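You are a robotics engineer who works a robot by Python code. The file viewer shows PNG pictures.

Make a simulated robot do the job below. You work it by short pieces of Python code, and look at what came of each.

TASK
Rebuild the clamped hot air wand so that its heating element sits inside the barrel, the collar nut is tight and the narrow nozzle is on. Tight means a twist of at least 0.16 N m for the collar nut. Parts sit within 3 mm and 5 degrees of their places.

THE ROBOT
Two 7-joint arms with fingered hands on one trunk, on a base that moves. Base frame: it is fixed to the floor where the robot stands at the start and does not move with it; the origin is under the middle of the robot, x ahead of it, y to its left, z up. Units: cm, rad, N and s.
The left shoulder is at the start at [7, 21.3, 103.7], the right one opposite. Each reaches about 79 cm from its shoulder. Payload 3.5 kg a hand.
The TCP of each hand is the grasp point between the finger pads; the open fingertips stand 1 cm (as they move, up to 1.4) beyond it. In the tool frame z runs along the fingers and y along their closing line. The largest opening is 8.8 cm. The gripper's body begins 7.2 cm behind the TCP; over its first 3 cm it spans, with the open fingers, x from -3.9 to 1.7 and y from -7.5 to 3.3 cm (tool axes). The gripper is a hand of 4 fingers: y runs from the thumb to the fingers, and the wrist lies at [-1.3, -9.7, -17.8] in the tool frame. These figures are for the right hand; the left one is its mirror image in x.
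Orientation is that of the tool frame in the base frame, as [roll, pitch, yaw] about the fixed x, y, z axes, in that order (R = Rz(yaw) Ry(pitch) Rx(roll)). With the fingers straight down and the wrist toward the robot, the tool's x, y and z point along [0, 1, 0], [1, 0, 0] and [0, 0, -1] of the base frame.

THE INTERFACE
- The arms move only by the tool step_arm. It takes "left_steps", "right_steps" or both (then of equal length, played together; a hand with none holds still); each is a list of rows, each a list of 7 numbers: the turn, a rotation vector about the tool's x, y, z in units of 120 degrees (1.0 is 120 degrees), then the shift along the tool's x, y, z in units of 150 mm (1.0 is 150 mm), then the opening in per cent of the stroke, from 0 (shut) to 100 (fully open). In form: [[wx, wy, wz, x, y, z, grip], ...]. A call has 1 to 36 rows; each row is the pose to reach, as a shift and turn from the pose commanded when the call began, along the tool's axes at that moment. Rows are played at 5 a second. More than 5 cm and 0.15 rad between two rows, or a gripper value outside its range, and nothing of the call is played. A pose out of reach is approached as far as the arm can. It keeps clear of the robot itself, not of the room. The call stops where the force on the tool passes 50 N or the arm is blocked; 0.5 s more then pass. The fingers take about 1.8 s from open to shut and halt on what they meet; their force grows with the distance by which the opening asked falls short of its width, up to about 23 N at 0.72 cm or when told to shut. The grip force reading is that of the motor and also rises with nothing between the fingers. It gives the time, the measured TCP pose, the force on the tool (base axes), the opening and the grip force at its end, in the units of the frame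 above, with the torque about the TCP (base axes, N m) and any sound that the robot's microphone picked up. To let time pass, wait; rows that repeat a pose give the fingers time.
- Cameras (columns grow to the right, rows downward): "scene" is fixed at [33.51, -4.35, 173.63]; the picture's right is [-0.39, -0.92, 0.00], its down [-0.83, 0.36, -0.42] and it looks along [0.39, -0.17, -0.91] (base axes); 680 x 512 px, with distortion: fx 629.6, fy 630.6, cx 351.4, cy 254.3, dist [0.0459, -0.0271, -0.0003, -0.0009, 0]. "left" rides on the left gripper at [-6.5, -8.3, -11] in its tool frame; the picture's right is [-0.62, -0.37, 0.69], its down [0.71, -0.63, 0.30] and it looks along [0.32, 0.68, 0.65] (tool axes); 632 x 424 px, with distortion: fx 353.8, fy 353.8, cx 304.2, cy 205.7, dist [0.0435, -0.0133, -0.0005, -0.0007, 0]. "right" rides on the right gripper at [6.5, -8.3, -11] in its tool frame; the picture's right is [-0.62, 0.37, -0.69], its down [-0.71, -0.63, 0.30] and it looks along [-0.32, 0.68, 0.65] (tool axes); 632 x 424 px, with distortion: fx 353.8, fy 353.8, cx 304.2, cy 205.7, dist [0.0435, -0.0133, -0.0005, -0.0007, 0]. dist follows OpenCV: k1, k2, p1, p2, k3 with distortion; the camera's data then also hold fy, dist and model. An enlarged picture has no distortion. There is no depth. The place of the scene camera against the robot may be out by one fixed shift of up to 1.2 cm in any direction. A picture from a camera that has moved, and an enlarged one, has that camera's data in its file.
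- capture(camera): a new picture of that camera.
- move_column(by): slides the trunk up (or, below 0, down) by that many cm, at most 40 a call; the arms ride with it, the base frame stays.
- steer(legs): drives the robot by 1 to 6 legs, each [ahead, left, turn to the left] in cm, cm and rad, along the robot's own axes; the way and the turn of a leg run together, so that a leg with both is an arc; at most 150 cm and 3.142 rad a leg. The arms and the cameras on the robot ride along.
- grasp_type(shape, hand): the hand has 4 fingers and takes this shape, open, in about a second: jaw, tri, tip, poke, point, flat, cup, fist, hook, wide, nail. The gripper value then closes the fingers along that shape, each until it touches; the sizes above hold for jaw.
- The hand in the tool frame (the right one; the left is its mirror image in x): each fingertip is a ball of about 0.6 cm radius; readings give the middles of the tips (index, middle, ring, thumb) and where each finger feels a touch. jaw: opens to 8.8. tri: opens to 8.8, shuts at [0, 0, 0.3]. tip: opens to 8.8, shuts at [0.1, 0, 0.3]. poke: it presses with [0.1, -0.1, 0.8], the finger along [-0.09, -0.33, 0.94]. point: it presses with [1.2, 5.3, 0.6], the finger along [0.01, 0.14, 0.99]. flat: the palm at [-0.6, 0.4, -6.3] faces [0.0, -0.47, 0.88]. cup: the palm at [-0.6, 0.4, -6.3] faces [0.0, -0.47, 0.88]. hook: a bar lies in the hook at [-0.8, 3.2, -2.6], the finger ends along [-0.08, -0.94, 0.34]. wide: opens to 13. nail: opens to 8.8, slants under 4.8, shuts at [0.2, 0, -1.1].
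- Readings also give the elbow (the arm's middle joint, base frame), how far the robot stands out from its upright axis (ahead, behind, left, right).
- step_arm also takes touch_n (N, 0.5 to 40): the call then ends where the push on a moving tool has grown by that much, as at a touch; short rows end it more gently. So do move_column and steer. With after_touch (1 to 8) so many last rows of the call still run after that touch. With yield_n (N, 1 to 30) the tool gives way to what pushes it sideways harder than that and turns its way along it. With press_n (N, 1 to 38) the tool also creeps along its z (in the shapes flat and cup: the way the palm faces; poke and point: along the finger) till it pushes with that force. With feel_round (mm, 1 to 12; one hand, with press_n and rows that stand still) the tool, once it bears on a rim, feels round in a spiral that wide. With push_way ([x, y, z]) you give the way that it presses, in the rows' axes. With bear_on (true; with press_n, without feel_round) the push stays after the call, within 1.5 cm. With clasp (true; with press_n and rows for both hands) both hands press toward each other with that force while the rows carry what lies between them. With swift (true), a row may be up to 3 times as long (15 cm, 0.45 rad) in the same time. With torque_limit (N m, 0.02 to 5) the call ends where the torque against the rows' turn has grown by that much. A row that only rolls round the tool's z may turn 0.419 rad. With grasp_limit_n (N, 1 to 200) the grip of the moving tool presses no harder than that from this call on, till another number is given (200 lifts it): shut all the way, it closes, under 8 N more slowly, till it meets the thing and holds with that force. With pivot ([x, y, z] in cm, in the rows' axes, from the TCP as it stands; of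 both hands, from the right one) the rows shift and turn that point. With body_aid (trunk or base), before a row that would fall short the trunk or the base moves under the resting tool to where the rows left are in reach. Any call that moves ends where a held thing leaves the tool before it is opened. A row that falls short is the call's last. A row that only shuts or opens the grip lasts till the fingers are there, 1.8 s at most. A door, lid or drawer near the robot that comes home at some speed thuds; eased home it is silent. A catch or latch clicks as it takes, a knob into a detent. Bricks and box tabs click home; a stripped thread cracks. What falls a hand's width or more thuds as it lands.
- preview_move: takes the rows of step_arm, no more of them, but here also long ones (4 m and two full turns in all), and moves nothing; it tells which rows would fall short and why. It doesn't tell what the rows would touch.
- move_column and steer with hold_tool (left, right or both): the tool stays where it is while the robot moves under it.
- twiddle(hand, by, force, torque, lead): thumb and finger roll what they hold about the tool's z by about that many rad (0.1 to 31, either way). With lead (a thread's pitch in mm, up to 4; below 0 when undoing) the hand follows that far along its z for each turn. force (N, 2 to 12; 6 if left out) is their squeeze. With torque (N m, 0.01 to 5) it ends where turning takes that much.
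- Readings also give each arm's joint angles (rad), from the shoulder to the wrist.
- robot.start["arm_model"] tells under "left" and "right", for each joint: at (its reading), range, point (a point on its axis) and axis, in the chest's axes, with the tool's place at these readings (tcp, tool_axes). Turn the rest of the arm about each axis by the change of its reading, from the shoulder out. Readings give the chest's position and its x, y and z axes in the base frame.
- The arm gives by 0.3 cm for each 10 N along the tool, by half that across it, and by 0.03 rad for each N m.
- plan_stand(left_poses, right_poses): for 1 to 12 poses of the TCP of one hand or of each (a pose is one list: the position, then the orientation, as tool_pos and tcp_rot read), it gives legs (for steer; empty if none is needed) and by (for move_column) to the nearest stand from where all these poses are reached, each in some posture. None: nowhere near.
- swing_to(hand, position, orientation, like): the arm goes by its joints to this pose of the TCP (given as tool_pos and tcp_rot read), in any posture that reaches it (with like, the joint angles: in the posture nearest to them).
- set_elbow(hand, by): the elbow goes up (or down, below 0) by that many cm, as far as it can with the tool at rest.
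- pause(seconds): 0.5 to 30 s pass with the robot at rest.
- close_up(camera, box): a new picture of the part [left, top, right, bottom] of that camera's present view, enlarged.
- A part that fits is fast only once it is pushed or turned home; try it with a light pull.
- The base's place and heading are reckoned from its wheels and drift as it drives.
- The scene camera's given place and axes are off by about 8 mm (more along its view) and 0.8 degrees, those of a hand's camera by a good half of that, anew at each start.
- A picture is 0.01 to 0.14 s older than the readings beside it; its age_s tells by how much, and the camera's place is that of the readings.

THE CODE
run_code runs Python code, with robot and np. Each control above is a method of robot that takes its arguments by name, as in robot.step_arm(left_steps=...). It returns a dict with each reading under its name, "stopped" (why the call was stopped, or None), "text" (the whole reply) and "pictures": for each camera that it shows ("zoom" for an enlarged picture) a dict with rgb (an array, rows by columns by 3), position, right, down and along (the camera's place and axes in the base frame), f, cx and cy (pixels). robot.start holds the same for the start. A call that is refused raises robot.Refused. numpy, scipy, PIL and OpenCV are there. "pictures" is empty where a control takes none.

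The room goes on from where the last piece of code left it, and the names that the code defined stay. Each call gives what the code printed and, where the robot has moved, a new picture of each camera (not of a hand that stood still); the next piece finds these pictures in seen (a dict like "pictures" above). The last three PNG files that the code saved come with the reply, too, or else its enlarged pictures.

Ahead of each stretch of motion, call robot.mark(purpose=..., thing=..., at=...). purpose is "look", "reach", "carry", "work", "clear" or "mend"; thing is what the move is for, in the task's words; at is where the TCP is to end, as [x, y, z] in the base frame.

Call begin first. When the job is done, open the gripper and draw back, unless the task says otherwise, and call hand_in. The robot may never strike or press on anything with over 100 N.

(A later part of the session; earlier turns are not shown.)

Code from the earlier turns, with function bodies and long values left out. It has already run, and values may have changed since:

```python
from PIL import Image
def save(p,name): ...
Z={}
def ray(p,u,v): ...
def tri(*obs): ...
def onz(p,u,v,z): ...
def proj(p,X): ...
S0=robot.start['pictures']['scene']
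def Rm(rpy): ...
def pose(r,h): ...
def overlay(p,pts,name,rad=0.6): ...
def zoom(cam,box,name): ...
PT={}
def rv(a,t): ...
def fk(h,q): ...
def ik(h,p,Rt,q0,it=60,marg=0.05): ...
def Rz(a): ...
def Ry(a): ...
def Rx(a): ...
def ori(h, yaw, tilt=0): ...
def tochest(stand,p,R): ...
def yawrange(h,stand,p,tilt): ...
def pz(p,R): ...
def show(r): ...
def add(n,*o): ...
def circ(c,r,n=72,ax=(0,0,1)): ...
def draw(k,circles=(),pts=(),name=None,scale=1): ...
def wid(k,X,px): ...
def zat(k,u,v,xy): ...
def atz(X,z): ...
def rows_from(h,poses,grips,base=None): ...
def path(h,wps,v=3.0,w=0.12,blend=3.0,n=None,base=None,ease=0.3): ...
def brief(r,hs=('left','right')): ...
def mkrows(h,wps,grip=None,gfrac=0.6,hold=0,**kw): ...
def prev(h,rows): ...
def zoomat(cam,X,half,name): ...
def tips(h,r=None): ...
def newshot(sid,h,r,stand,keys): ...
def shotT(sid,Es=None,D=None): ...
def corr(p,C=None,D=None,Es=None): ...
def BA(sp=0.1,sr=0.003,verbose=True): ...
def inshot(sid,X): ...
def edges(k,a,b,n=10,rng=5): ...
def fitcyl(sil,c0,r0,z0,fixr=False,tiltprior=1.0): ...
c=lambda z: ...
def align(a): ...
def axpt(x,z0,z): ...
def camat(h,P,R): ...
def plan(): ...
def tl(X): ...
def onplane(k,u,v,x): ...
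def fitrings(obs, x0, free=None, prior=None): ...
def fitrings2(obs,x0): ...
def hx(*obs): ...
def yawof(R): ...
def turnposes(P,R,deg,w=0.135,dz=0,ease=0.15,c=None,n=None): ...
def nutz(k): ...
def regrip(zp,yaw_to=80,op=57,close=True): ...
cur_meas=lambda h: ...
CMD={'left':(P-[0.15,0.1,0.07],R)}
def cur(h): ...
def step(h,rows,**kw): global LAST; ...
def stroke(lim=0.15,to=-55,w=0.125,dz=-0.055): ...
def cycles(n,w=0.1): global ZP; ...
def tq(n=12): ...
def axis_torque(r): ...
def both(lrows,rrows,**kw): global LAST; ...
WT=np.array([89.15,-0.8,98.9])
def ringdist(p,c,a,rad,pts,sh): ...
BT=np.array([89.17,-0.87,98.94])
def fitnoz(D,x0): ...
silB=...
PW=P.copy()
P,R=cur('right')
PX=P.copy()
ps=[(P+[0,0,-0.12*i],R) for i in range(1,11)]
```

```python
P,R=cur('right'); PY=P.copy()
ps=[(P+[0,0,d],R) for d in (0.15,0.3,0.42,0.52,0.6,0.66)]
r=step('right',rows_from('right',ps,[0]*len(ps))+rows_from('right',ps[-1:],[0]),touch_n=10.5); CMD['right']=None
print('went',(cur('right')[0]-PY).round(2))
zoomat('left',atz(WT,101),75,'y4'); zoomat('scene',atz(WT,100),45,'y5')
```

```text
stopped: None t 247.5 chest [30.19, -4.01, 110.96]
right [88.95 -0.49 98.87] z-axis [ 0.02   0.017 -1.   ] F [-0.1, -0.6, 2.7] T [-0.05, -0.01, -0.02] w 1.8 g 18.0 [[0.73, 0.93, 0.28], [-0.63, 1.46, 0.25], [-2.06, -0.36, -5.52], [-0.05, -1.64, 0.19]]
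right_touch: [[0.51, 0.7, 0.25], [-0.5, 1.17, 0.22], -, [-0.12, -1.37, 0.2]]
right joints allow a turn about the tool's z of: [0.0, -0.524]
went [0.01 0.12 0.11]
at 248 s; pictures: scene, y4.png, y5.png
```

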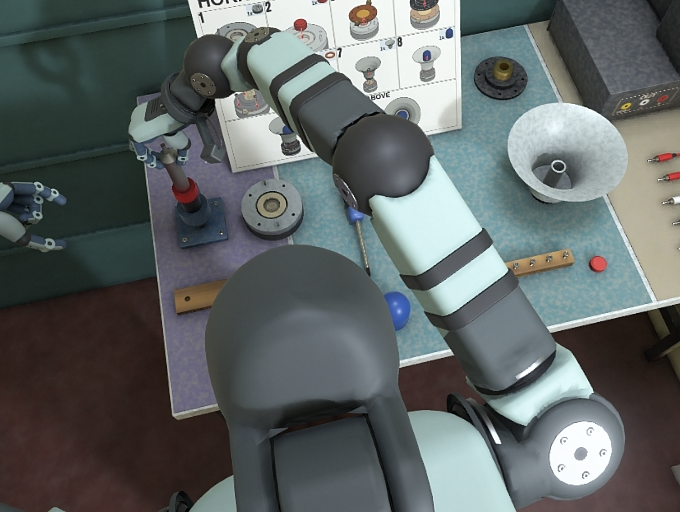

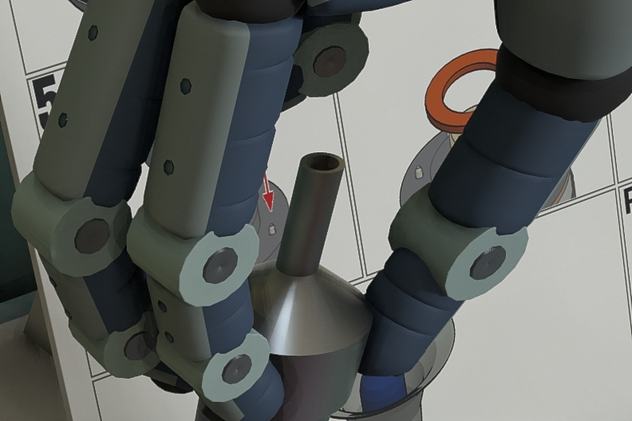

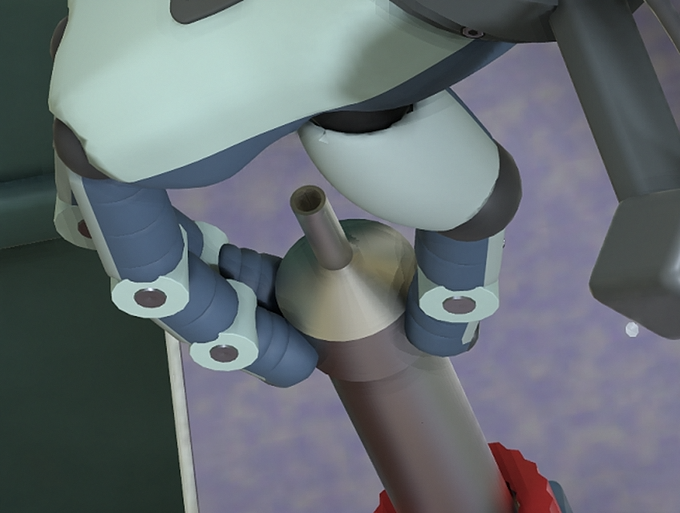

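```python
P,R=cur('right'); PY=P.copy()
ps=[(P+[0,0,d],R) for d in (0.12,0.24,0.36,0.46,0.55)]
r=step('right',rows_from('right',ps,[0]*len(ps))+rows_from('right',ps[-1:],[0])*2,touch_n=5); CMD['right']=None
print('went',(cur('right')[0]-PY).round(2))
zoomat('left',atz(WT,101),75,'y6'); zoomat('scene',atz(WT,100),45,'y7')
```

```text
stopped: stopped in row 5 (right hand): the force on the tool changed by as much as was asked; the commanded pose now lies on the row's line, as far along as the tool got t 249.0 chest [30.17, -3.93, 111.11]
right [88.95 -0.59 99.07] z-axis [ 0.02   0.017 -1.   ] F [-0.2, 0.8, -2.4] T [0.02, 0.04, -0.06] w 1.67 g 17.9 [[0.73, 0.93, 0.28], [-0.81, 1.36, 0.23], [-2.14, -0.33, -5.58], [0.24, -1.55, 0.29]]
right_touch: [[0.51, 0.87, 0.29], [-0.67, 1.21, 0.2], -, [0.1, -1.29, 0.23]]
right joints allow a turn about the tool's z of: [0.0, -0.524]
stopped in row 5 (right hand): the force on the tool changed by as much as was asked; the commanded pose now lies on the row's line, as far along as the tool got
went [ 0.  -0.1  0.2]
at 249 s; pictures: scene, y6.png, y7.png
```

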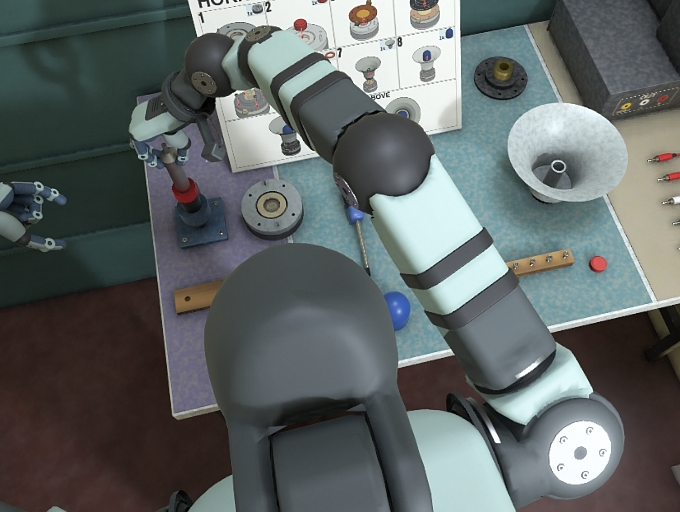

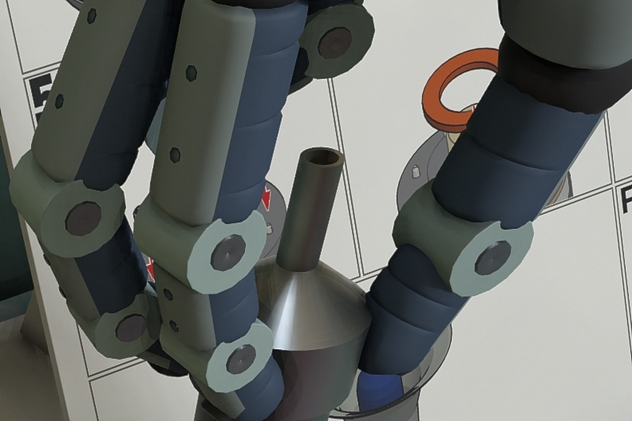

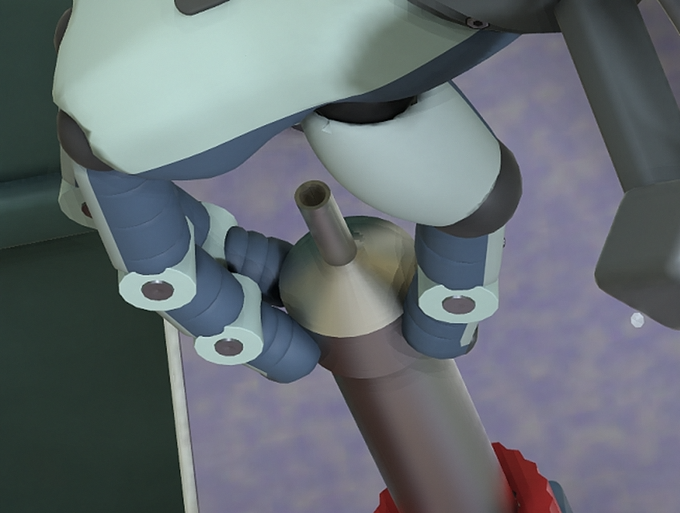

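```python
robot.mark(purpose='clear',thing='narrow nozzle',at=[72,-22,108])
r=step('right',[[0,0,0,0,0,0,55]]); CMD['right']=None
P,R=cur('right')
rows=mkrows('right',[(P+[0,0,7.5],R),([72,-22,108],ori('right',55))],grip=100,gfrac=1.0,v=2.6,blend=2.0)
pr=prev('right',rows)
if 'every row is in reach' in pr['text']:
    r=step('right',rows)
    zoomat('left',atz(WT,96),130,'f1'); zoomat('right',atz(WT,96),90,'f2'); zoomat('scene',atz(WT,96),60,'f3')
```

```text
stopped: None t 250.7 chest [30.14, -3.93, 111.1]
right [88.97 -0.59 99.11] z-axis [ 0.02   0.017 -1.   ] F [-0.1, 0.4, -0.1] T [0.02, -0.01, -0.01] w 4.77 g 0.0 [[0.66, 2.98, 0.33], [-0.66, 3.01, 0.27], [-2.09, -0.59, -4.53], [-0.07, -3.13, 0.28]]
left_mean force: [0.18, -0.13, 0.07]
right_mean force: [-0.09, 0.01, -0.48]
right joints allow a turn about the tool's z of: [0.0, -0.524]
preview: every row is in reach
right fingertips at the last pose, as now bent (base frame): [[73.2, -19.1, 107.7], [74.4, -19.9, 107.7], [73.5, -23.7, 112.6], [70.3, -24.5, 107.8]]
stopped: None t 255.5 chest [29.95, -4.08, 111.01]
right [ 72.2  -21.97 107.92] z-axis [ 0.002 -0.003 -1.   ] F [0.2, -0.2, 0.3] T [-0.02, 0.03, -0.03] w 8.52 g 0.0 [[0.82, 4.87, 0.39], [-0.64, 4.89, 0.32], [-2.09, -0.59, -4.53], [0.11, -5.04, 0.06]]
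right joints allow a turn about the tool's z of: [0.349, -1.047]
at 256 s; pictures: scene, right, f1.png, f2.png, f3.png
```

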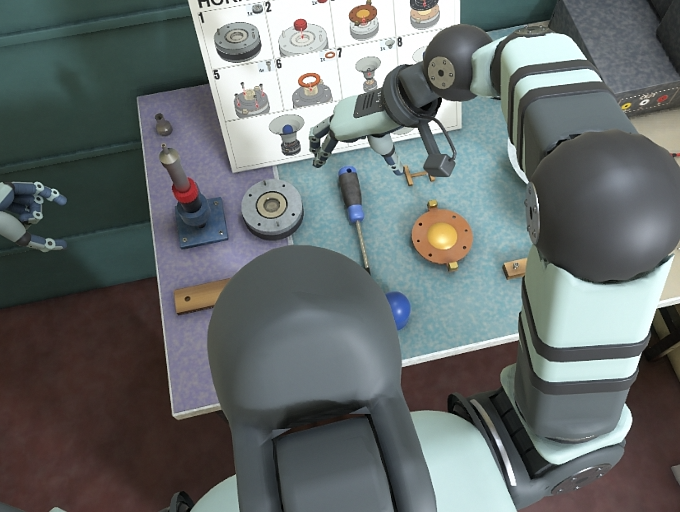

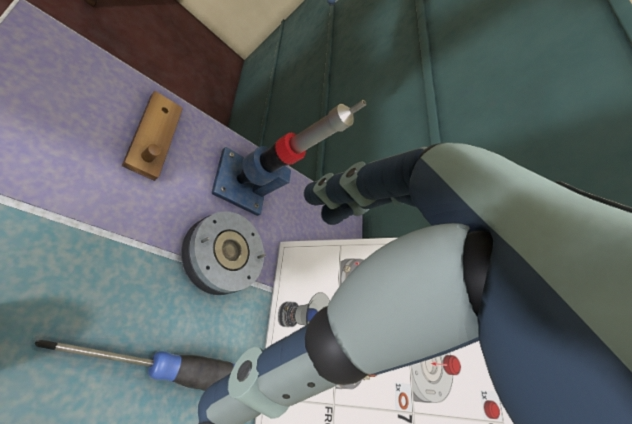

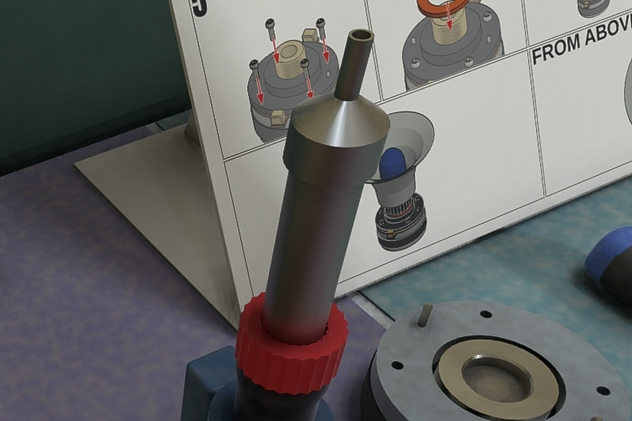

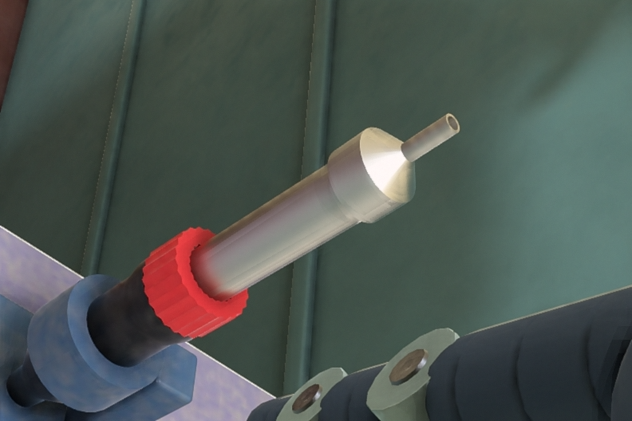

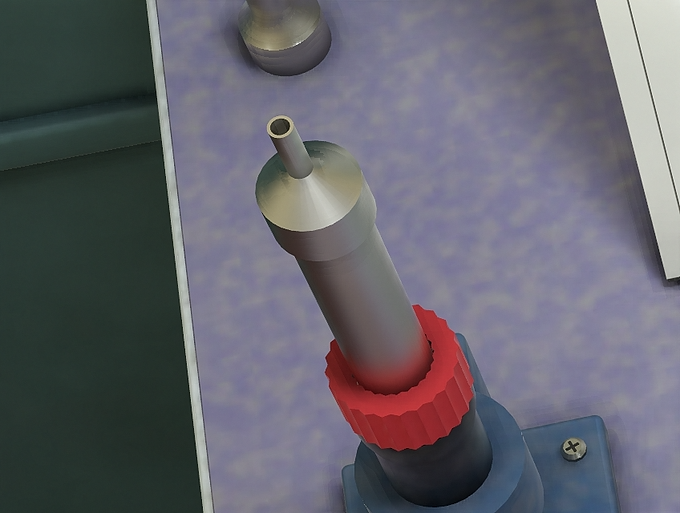

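```python
tp,e=tri((corr(Z['f3']),281,127),(corr(Z['f1']),361,36),(corr(Z['f2']),453,124)); print('spout tip',tp,e)
cb,e=tri((corr(Z['f3']),309.5,186),(corr(Z['f1']),340,121),(corr(Z['f2']),387,165)); print('cone base',cb,e,'barrel top was',BT)
print('lean deg',np.degrees((tp-cb)[:2]/(tp-cb)[2]).round(1), 'wand top',PT['wand'].round(2))
now=robot.capture(camera='scene')['pictures']['scene']['rgb']
Image.fromarray(np.hstack([S0['rgb'],now])).save('cmp.png')
```

```text
spout tip [ 89.16  -0.76 101.73] [0.06, 0.06, 0.11]
cone base [89.2  -0.77 99.14] [0.07, 0.07, 0.13] barrel top was [89.17 -0.87 98.94]
lean deg [-0.9  0.2] wand top [89.26 -0.8  90.19]
at 256 s; pictures: cmp.png
```

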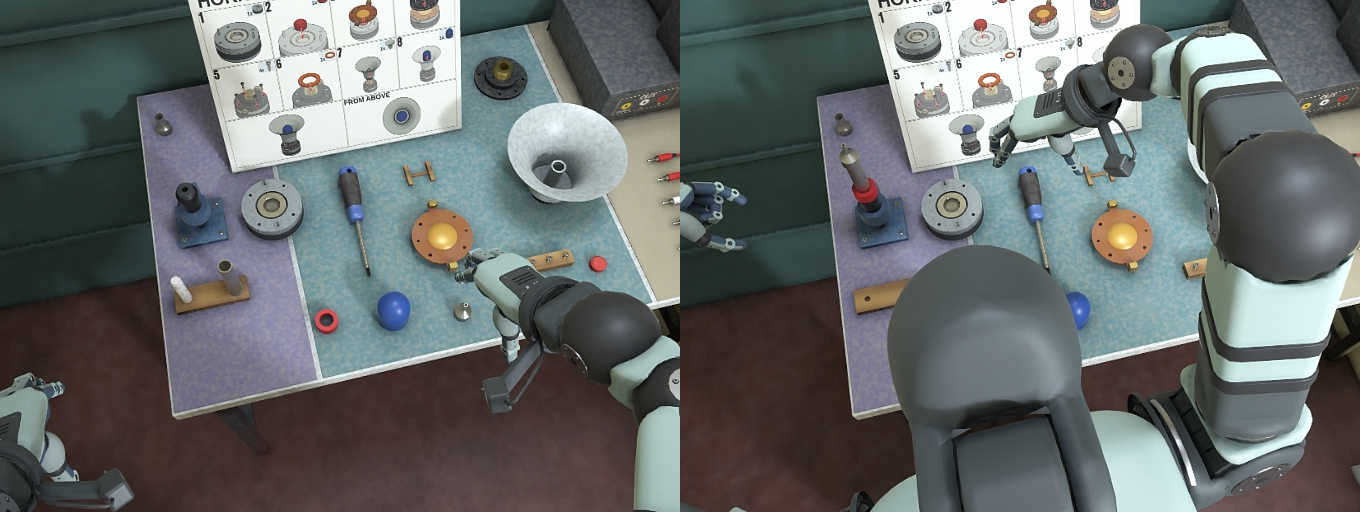

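Request:
hand_in()

```text
Handed in.
```

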